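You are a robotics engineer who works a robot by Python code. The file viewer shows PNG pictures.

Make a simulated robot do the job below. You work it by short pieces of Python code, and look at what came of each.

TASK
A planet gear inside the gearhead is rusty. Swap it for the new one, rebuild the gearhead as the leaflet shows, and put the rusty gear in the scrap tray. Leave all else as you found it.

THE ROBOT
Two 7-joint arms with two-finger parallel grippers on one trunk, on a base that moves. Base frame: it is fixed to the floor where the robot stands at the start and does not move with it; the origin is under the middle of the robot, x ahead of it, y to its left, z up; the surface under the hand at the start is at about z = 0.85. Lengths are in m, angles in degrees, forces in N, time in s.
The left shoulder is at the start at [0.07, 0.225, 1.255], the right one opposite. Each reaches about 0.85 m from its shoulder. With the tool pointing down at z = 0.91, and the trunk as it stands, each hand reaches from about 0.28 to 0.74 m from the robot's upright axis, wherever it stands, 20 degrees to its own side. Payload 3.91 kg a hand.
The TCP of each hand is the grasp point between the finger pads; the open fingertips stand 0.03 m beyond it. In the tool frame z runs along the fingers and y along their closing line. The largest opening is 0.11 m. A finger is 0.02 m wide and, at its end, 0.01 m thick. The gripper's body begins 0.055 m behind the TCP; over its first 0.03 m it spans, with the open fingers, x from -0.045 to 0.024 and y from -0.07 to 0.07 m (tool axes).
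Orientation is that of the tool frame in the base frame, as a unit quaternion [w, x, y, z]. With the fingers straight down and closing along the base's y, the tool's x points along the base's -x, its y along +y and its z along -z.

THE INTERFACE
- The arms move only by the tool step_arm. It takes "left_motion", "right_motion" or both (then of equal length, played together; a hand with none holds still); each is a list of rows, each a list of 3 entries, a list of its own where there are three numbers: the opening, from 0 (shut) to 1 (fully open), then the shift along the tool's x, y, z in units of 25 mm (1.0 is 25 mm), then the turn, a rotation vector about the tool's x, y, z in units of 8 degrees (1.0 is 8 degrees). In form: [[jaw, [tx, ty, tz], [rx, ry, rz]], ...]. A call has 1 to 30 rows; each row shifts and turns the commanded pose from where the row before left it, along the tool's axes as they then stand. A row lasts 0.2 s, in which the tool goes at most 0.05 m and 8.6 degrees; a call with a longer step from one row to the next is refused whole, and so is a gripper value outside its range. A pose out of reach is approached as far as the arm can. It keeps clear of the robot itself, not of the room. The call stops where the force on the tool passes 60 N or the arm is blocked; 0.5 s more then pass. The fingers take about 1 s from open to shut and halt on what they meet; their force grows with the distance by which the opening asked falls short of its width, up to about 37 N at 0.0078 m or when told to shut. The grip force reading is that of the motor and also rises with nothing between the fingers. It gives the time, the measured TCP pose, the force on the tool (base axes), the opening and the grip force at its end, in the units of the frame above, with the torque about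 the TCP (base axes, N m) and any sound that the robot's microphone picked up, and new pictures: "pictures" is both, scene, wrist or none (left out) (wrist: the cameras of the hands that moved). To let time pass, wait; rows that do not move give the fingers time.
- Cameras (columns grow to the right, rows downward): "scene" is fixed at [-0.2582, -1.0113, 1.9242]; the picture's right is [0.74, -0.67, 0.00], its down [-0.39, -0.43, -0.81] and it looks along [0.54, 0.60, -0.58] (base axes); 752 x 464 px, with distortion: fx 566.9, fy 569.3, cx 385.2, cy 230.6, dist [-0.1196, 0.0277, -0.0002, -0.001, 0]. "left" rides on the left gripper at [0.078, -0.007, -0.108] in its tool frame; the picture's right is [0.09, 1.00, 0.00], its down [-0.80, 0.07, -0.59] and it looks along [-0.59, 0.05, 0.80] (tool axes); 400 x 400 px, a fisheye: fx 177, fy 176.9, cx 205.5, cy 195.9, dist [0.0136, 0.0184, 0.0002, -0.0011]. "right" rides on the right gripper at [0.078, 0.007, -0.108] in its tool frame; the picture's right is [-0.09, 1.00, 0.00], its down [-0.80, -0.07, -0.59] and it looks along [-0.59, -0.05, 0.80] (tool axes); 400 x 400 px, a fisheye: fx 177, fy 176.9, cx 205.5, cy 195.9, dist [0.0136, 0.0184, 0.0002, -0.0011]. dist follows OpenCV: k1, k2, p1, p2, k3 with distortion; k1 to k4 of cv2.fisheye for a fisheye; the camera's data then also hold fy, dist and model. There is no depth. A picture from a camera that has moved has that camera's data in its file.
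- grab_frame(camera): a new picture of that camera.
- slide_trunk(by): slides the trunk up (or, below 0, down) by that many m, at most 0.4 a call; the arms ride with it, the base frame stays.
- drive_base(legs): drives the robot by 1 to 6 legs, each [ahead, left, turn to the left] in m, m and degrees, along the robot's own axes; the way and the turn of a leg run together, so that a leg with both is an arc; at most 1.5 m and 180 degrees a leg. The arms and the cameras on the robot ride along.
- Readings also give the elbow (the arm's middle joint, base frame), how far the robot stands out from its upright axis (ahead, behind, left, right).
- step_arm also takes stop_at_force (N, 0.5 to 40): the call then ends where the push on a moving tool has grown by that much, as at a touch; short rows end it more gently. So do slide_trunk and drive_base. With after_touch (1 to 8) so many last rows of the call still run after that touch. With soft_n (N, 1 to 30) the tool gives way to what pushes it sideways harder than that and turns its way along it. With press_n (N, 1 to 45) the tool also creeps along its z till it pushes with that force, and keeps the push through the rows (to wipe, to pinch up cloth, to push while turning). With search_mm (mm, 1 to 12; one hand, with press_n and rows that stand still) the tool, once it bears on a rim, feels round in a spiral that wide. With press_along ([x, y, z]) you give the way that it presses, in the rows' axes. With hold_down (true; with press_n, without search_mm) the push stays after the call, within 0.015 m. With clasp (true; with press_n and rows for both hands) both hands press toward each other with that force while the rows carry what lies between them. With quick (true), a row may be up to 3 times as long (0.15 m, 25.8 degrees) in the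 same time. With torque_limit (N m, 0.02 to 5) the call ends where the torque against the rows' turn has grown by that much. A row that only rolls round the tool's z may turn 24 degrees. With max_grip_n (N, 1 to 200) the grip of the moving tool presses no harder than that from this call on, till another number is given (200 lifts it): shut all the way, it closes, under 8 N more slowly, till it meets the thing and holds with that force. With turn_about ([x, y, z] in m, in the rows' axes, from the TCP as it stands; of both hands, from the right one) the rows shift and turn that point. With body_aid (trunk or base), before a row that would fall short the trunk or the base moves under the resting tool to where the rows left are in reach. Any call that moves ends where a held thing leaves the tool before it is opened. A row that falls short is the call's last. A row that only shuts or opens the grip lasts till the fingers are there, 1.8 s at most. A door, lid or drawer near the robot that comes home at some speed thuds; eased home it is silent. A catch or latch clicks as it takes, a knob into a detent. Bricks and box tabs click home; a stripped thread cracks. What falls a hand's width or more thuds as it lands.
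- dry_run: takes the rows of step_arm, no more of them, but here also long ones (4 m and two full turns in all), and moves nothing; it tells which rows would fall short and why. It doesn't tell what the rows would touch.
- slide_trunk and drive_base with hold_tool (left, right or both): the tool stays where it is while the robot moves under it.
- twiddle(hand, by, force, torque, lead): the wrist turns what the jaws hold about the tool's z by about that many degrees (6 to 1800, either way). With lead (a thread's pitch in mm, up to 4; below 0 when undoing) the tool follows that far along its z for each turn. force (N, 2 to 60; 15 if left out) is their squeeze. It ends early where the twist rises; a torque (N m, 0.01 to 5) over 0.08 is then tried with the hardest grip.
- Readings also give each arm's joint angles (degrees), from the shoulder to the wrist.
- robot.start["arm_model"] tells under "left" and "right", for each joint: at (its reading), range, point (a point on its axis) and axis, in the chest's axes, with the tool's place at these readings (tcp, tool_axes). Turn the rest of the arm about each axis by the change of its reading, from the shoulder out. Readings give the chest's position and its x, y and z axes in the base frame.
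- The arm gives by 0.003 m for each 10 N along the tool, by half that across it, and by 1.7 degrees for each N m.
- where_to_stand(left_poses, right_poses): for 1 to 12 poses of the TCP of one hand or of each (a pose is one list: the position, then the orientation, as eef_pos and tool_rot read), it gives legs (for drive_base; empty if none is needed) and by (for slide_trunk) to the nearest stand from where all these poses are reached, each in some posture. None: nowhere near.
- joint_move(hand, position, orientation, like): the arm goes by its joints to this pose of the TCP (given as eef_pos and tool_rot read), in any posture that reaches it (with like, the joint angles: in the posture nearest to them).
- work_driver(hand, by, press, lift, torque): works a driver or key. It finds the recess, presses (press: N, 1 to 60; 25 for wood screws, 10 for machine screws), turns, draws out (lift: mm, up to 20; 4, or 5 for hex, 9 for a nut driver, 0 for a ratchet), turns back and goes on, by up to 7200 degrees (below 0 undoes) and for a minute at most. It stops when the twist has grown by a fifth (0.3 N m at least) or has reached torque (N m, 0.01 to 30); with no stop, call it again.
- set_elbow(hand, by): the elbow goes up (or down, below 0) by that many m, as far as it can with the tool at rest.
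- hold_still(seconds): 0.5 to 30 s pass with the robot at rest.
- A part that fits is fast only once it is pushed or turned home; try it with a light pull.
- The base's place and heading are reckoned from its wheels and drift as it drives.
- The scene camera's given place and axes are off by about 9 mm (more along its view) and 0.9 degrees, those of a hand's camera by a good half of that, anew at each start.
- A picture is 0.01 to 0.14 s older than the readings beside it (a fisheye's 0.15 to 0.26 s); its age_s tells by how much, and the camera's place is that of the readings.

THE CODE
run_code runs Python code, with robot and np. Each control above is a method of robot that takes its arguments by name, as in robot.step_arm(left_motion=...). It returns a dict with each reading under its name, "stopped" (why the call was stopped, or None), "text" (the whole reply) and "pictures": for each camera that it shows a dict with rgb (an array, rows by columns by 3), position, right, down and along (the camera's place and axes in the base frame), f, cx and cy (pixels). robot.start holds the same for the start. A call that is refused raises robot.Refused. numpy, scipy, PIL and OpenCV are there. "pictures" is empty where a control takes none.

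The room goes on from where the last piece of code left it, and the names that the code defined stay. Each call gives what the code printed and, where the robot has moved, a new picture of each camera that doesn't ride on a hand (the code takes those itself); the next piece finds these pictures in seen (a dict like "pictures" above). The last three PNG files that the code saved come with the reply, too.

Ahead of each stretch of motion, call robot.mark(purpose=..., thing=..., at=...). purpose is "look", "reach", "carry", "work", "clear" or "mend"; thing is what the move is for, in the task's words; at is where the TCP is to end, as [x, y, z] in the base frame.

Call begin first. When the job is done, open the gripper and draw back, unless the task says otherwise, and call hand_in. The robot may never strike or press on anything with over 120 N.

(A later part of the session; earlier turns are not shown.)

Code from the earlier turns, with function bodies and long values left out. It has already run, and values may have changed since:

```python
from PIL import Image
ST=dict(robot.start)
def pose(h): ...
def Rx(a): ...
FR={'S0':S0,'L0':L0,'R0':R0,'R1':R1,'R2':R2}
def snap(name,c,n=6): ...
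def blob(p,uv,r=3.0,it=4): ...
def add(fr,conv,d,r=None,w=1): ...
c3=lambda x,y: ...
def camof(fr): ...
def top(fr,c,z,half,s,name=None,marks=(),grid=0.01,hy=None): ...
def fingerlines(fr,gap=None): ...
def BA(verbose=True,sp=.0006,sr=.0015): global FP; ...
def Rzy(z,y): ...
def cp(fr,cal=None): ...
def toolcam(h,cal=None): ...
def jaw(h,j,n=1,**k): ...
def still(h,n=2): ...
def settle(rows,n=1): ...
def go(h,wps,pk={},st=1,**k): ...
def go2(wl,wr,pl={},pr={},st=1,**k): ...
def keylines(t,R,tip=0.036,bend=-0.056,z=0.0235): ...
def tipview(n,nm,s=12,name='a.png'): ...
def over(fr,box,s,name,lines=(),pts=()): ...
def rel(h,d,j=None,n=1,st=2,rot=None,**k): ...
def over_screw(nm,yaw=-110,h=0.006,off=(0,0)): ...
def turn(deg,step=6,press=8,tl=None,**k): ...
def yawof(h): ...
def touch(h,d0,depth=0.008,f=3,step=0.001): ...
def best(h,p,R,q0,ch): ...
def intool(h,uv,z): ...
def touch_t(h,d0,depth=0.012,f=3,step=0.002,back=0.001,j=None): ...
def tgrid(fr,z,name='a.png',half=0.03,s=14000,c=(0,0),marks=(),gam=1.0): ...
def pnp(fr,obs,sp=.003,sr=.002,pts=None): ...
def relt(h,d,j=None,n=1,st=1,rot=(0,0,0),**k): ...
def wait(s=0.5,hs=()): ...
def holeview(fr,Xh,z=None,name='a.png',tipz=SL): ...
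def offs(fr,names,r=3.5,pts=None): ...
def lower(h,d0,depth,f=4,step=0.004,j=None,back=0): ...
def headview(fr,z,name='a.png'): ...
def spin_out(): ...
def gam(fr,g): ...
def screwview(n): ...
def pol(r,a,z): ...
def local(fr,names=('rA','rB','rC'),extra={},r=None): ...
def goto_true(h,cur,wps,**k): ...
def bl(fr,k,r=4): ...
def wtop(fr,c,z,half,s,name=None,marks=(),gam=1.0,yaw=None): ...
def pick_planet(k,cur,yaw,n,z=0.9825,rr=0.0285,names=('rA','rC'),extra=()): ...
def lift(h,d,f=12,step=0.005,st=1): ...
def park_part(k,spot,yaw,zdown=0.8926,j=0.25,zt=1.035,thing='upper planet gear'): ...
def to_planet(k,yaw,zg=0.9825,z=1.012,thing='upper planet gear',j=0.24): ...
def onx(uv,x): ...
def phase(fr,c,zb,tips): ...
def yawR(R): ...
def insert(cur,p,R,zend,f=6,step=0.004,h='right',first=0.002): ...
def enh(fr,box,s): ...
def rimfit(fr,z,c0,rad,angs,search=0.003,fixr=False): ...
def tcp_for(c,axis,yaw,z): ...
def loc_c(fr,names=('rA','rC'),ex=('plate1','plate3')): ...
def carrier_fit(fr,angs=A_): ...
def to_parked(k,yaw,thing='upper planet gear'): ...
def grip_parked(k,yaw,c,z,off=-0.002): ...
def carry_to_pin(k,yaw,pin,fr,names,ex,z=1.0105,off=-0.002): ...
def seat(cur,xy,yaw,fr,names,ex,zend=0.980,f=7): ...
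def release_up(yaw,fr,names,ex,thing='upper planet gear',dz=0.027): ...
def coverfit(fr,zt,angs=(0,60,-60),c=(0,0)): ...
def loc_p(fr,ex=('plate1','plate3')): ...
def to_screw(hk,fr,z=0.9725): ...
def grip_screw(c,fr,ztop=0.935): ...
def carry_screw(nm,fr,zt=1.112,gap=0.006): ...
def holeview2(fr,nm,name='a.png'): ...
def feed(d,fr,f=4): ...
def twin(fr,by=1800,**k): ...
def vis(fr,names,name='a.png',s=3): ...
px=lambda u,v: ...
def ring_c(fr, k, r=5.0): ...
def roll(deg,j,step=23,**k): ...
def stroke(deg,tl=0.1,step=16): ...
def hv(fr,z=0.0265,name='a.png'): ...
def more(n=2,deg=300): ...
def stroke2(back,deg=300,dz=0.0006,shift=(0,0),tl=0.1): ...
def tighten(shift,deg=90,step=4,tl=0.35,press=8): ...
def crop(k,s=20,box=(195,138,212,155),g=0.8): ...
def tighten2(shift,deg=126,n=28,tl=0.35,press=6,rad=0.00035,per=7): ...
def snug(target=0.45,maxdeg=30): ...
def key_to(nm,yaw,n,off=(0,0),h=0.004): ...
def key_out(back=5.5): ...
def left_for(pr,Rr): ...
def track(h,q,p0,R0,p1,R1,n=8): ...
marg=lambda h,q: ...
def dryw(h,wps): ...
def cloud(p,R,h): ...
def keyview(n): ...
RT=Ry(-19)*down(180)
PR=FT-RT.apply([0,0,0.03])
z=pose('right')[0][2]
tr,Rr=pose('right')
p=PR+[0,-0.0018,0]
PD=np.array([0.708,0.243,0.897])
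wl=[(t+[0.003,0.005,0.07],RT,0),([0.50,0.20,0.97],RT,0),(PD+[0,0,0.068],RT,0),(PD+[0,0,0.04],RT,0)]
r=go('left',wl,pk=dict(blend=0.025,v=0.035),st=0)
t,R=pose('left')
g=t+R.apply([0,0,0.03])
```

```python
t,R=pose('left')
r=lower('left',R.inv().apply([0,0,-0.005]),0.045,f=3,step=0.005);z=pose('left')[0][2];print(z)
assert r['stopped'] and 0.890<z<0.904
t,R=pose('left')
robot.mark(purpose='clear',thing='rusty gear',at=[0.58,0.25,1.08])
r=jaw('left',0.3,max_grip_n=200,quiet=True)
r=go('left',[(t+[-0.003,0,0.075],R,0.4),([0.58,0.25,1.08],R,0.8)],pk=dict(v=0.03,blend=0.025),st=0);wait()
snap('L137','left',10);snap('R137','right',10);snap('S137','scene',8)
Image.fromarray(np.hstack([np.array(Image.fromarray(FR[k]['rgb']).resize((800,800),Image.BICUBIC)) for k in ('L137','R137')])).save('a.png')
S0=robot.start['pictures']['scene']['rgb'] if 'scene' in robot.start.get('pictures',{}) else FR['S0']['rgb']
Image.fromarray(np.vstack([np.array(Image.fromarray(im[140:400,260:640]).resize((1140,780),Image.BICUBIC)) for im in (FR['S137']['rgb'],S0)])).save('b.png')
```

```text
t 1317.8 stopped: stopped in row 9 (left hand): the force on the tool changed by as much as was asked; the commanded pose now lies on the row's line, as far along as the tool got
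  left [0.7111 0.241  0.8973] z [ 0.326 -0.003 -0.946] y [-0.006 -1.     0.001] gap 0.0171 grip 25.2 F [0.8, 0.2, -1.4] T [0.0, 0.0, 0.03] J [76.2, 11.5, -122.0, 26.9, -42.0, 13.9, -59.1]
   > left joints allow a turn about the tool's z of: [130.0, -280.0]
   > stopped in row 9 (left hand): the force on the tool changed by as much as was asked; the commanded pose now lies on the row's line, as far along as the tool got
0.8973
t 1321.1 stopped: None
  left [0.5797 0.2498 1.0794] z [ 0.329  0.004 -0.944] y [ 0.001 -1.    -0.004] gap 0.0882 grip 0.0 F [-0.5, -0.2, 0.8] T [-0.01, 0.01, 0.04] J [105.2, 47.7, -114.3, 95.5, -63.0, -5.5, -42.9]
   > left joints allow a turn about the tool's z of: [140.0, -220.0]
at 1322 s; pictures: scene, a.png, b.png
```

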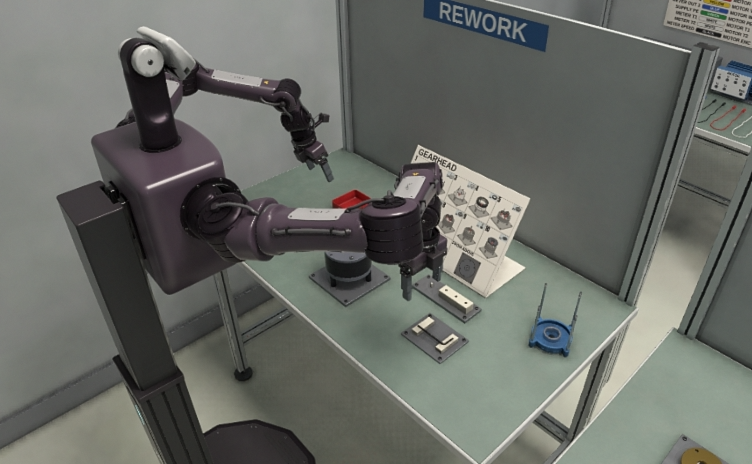

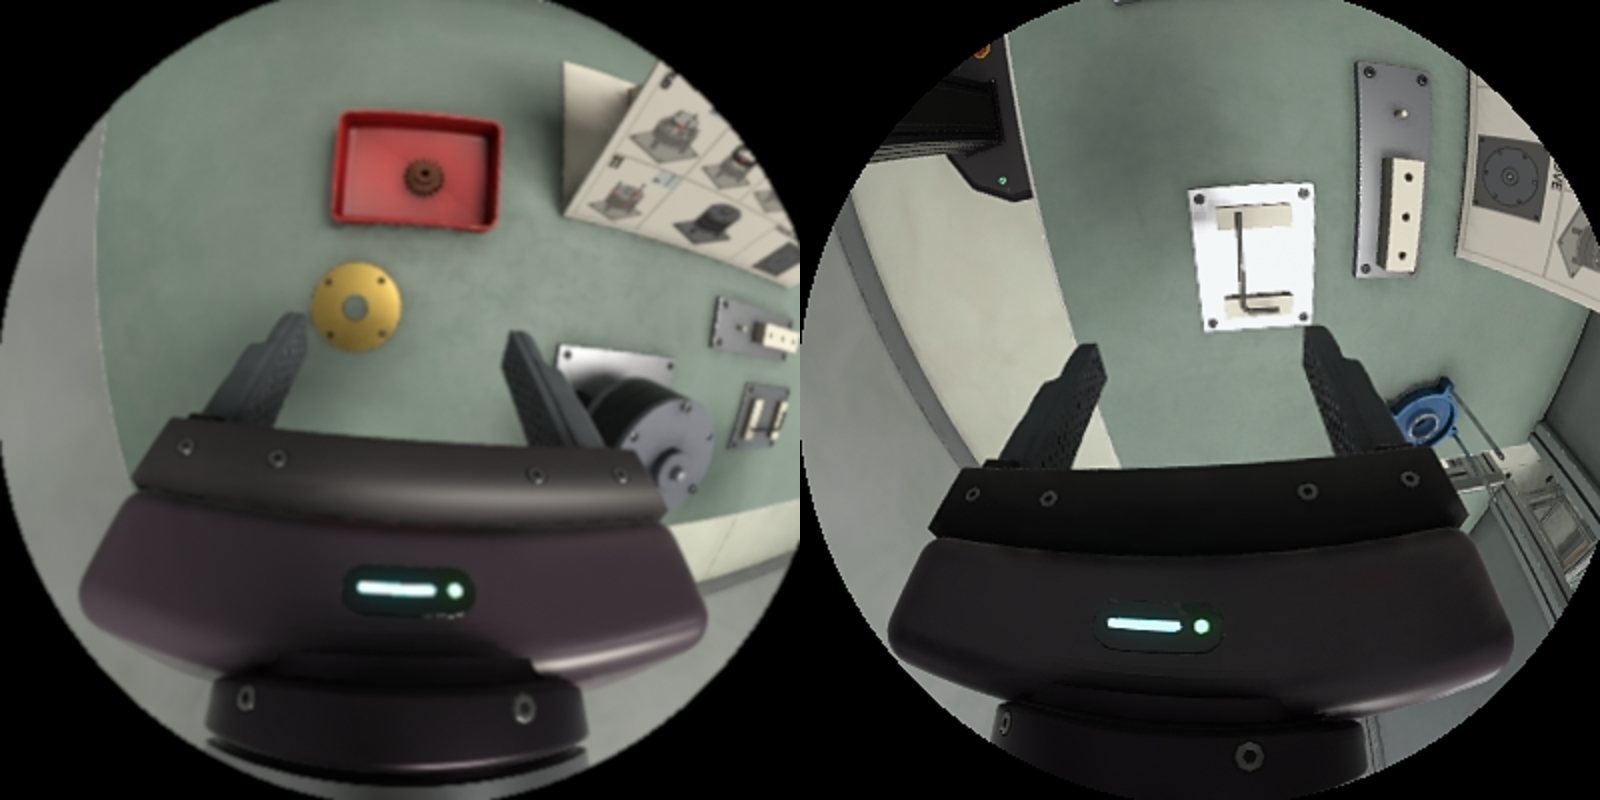

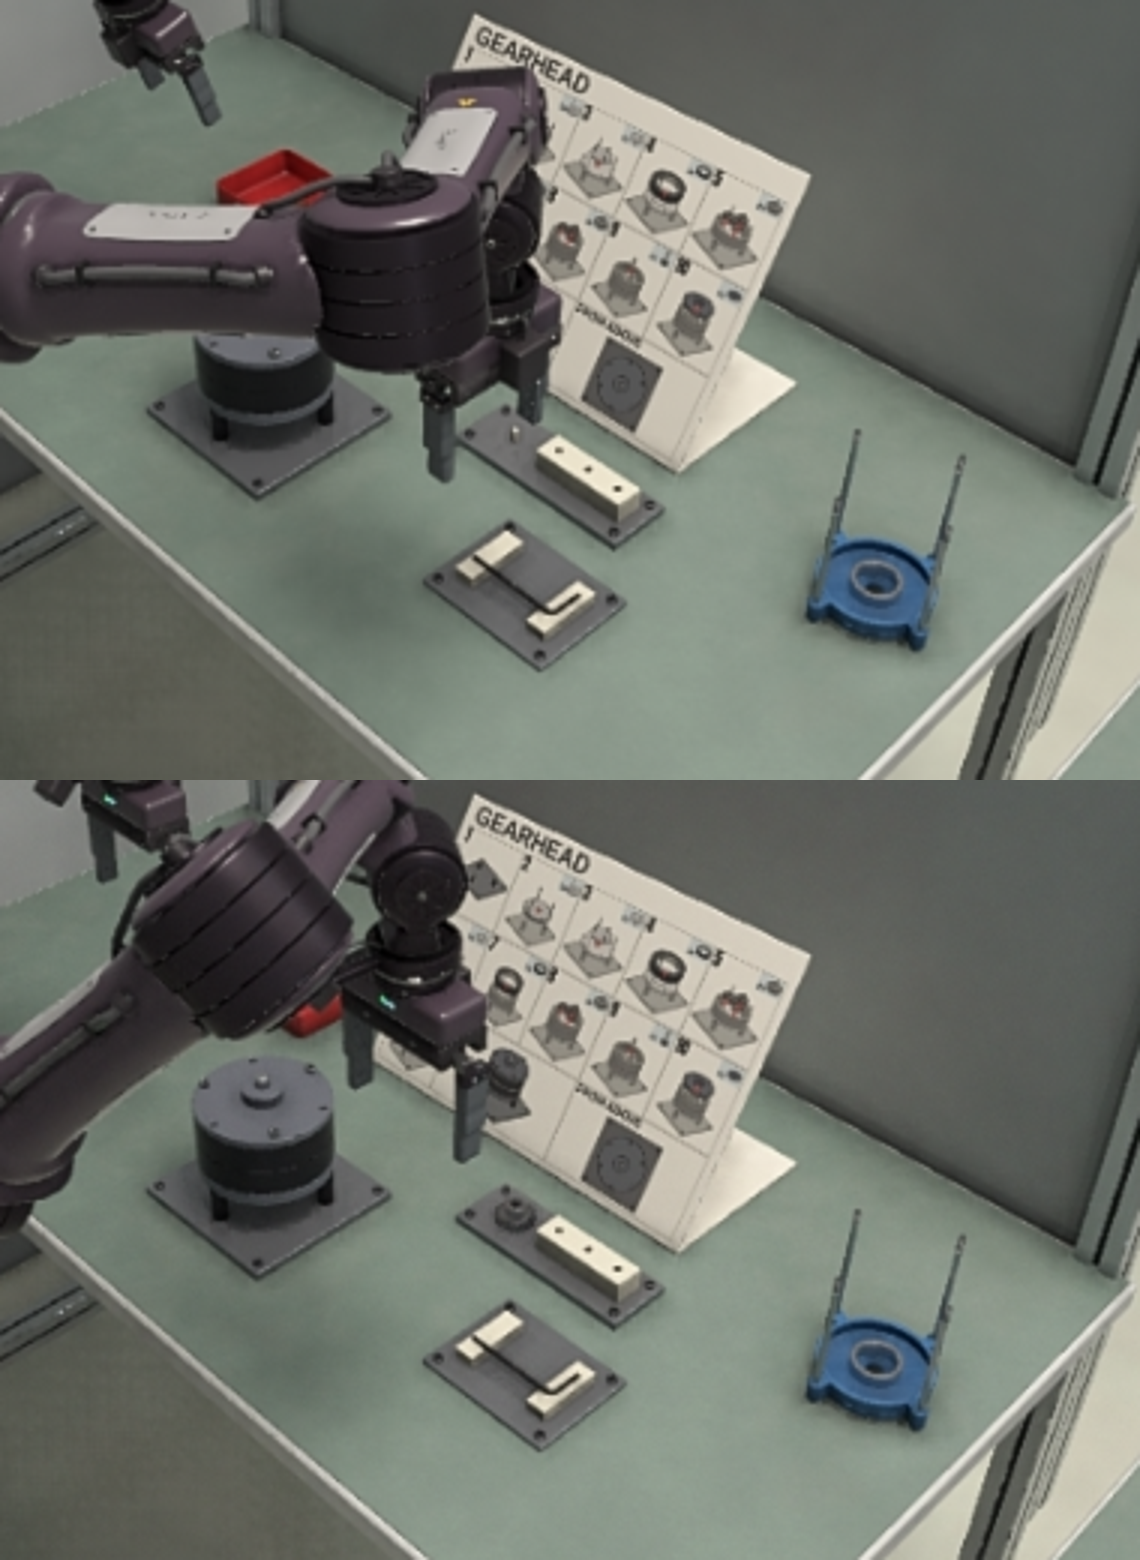

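```python
z=lambda im,b,s:np.array(Image.fromarray(im[b[1]:b[3],b[0]:b[2]]).resize(((b[2]-b[0])*s,(b[3]-b[1])*s),Image.BICUBIC))
g=lambda im:(255*(im/255.)**0.7).astype(np.uint8)
top=np.hstack([z(g(im),(305,225,395,310),7) for im in (FR['S137']['rgb'],S0)])
Image.fromarray(top).save('a.png')
Image.fromarray(np.hstack([z(g(FR['R131']['rgb']),(90,20,230,160),5),z(g(FR['L137']['rgb']),(260,150,400,290),5)])).save('b.png')
print(ST['left_finger_gap'],ST['right_finger_gap'],ST['left_mean force'],ST['right_mean force'])
```

```text
0.0882 0.0882 [-0.18, 0.21, -0.03] [0.23, -0.15, -0.18]
at 1322 s; pictures: a.png, b.png
```

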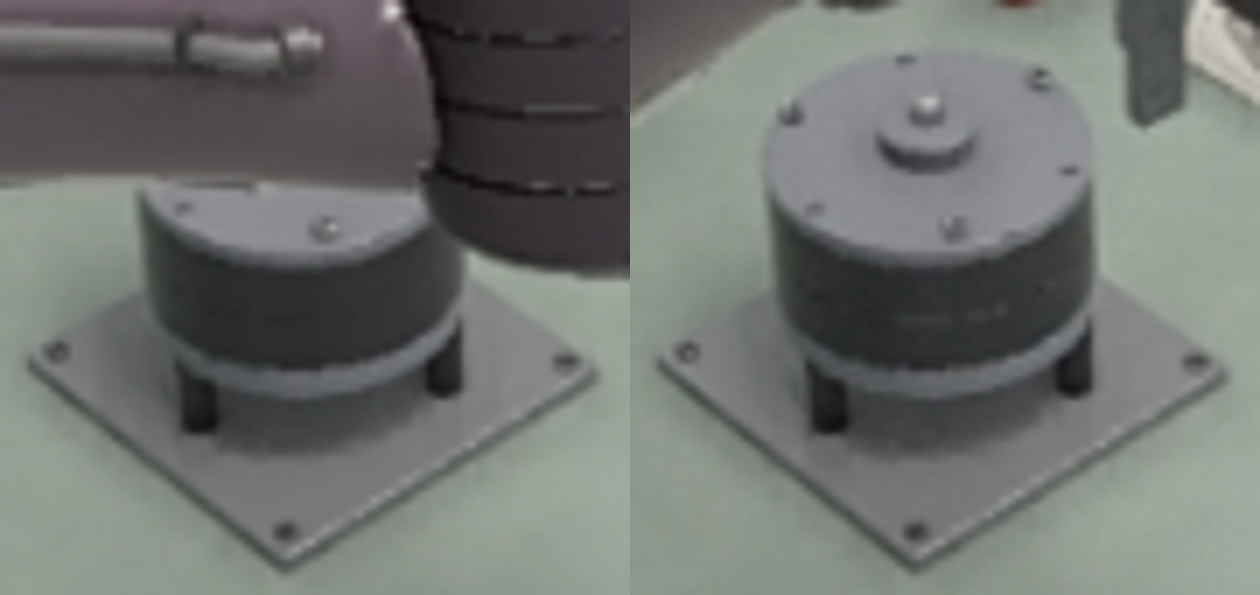

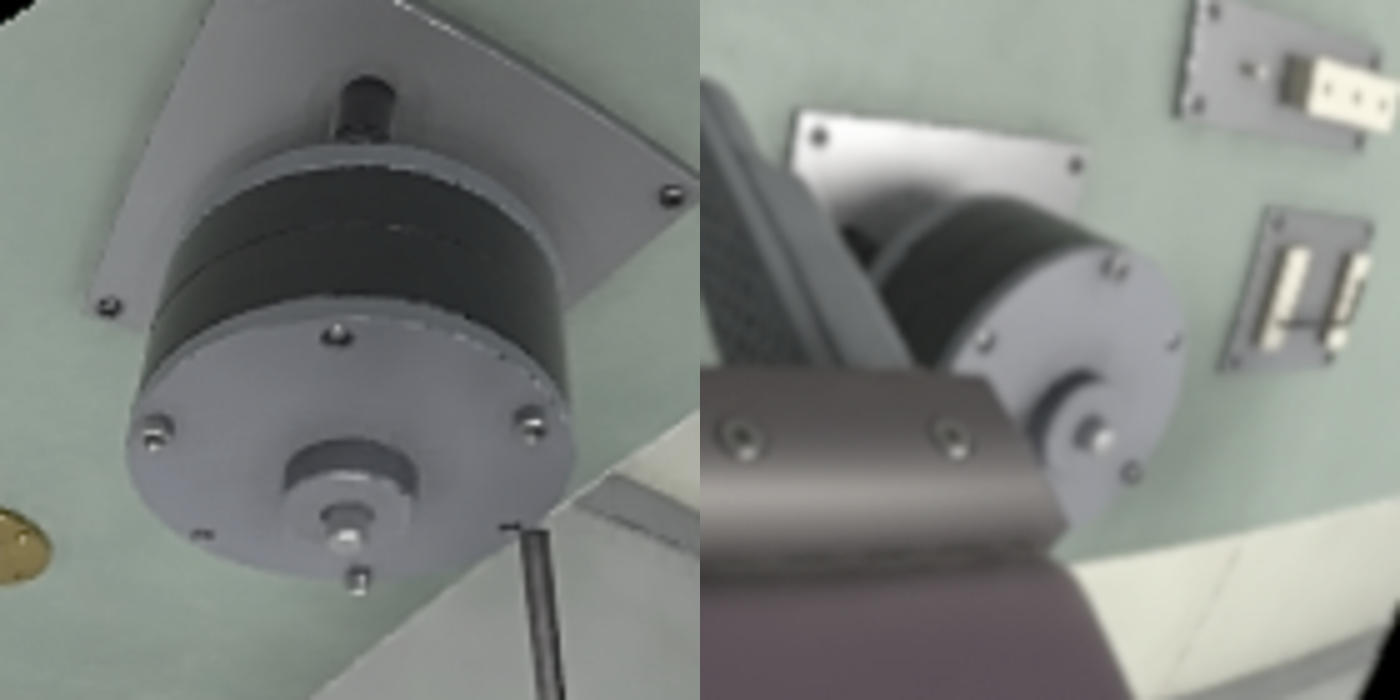

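Request:
hand_in()

```text
Handed in.
```

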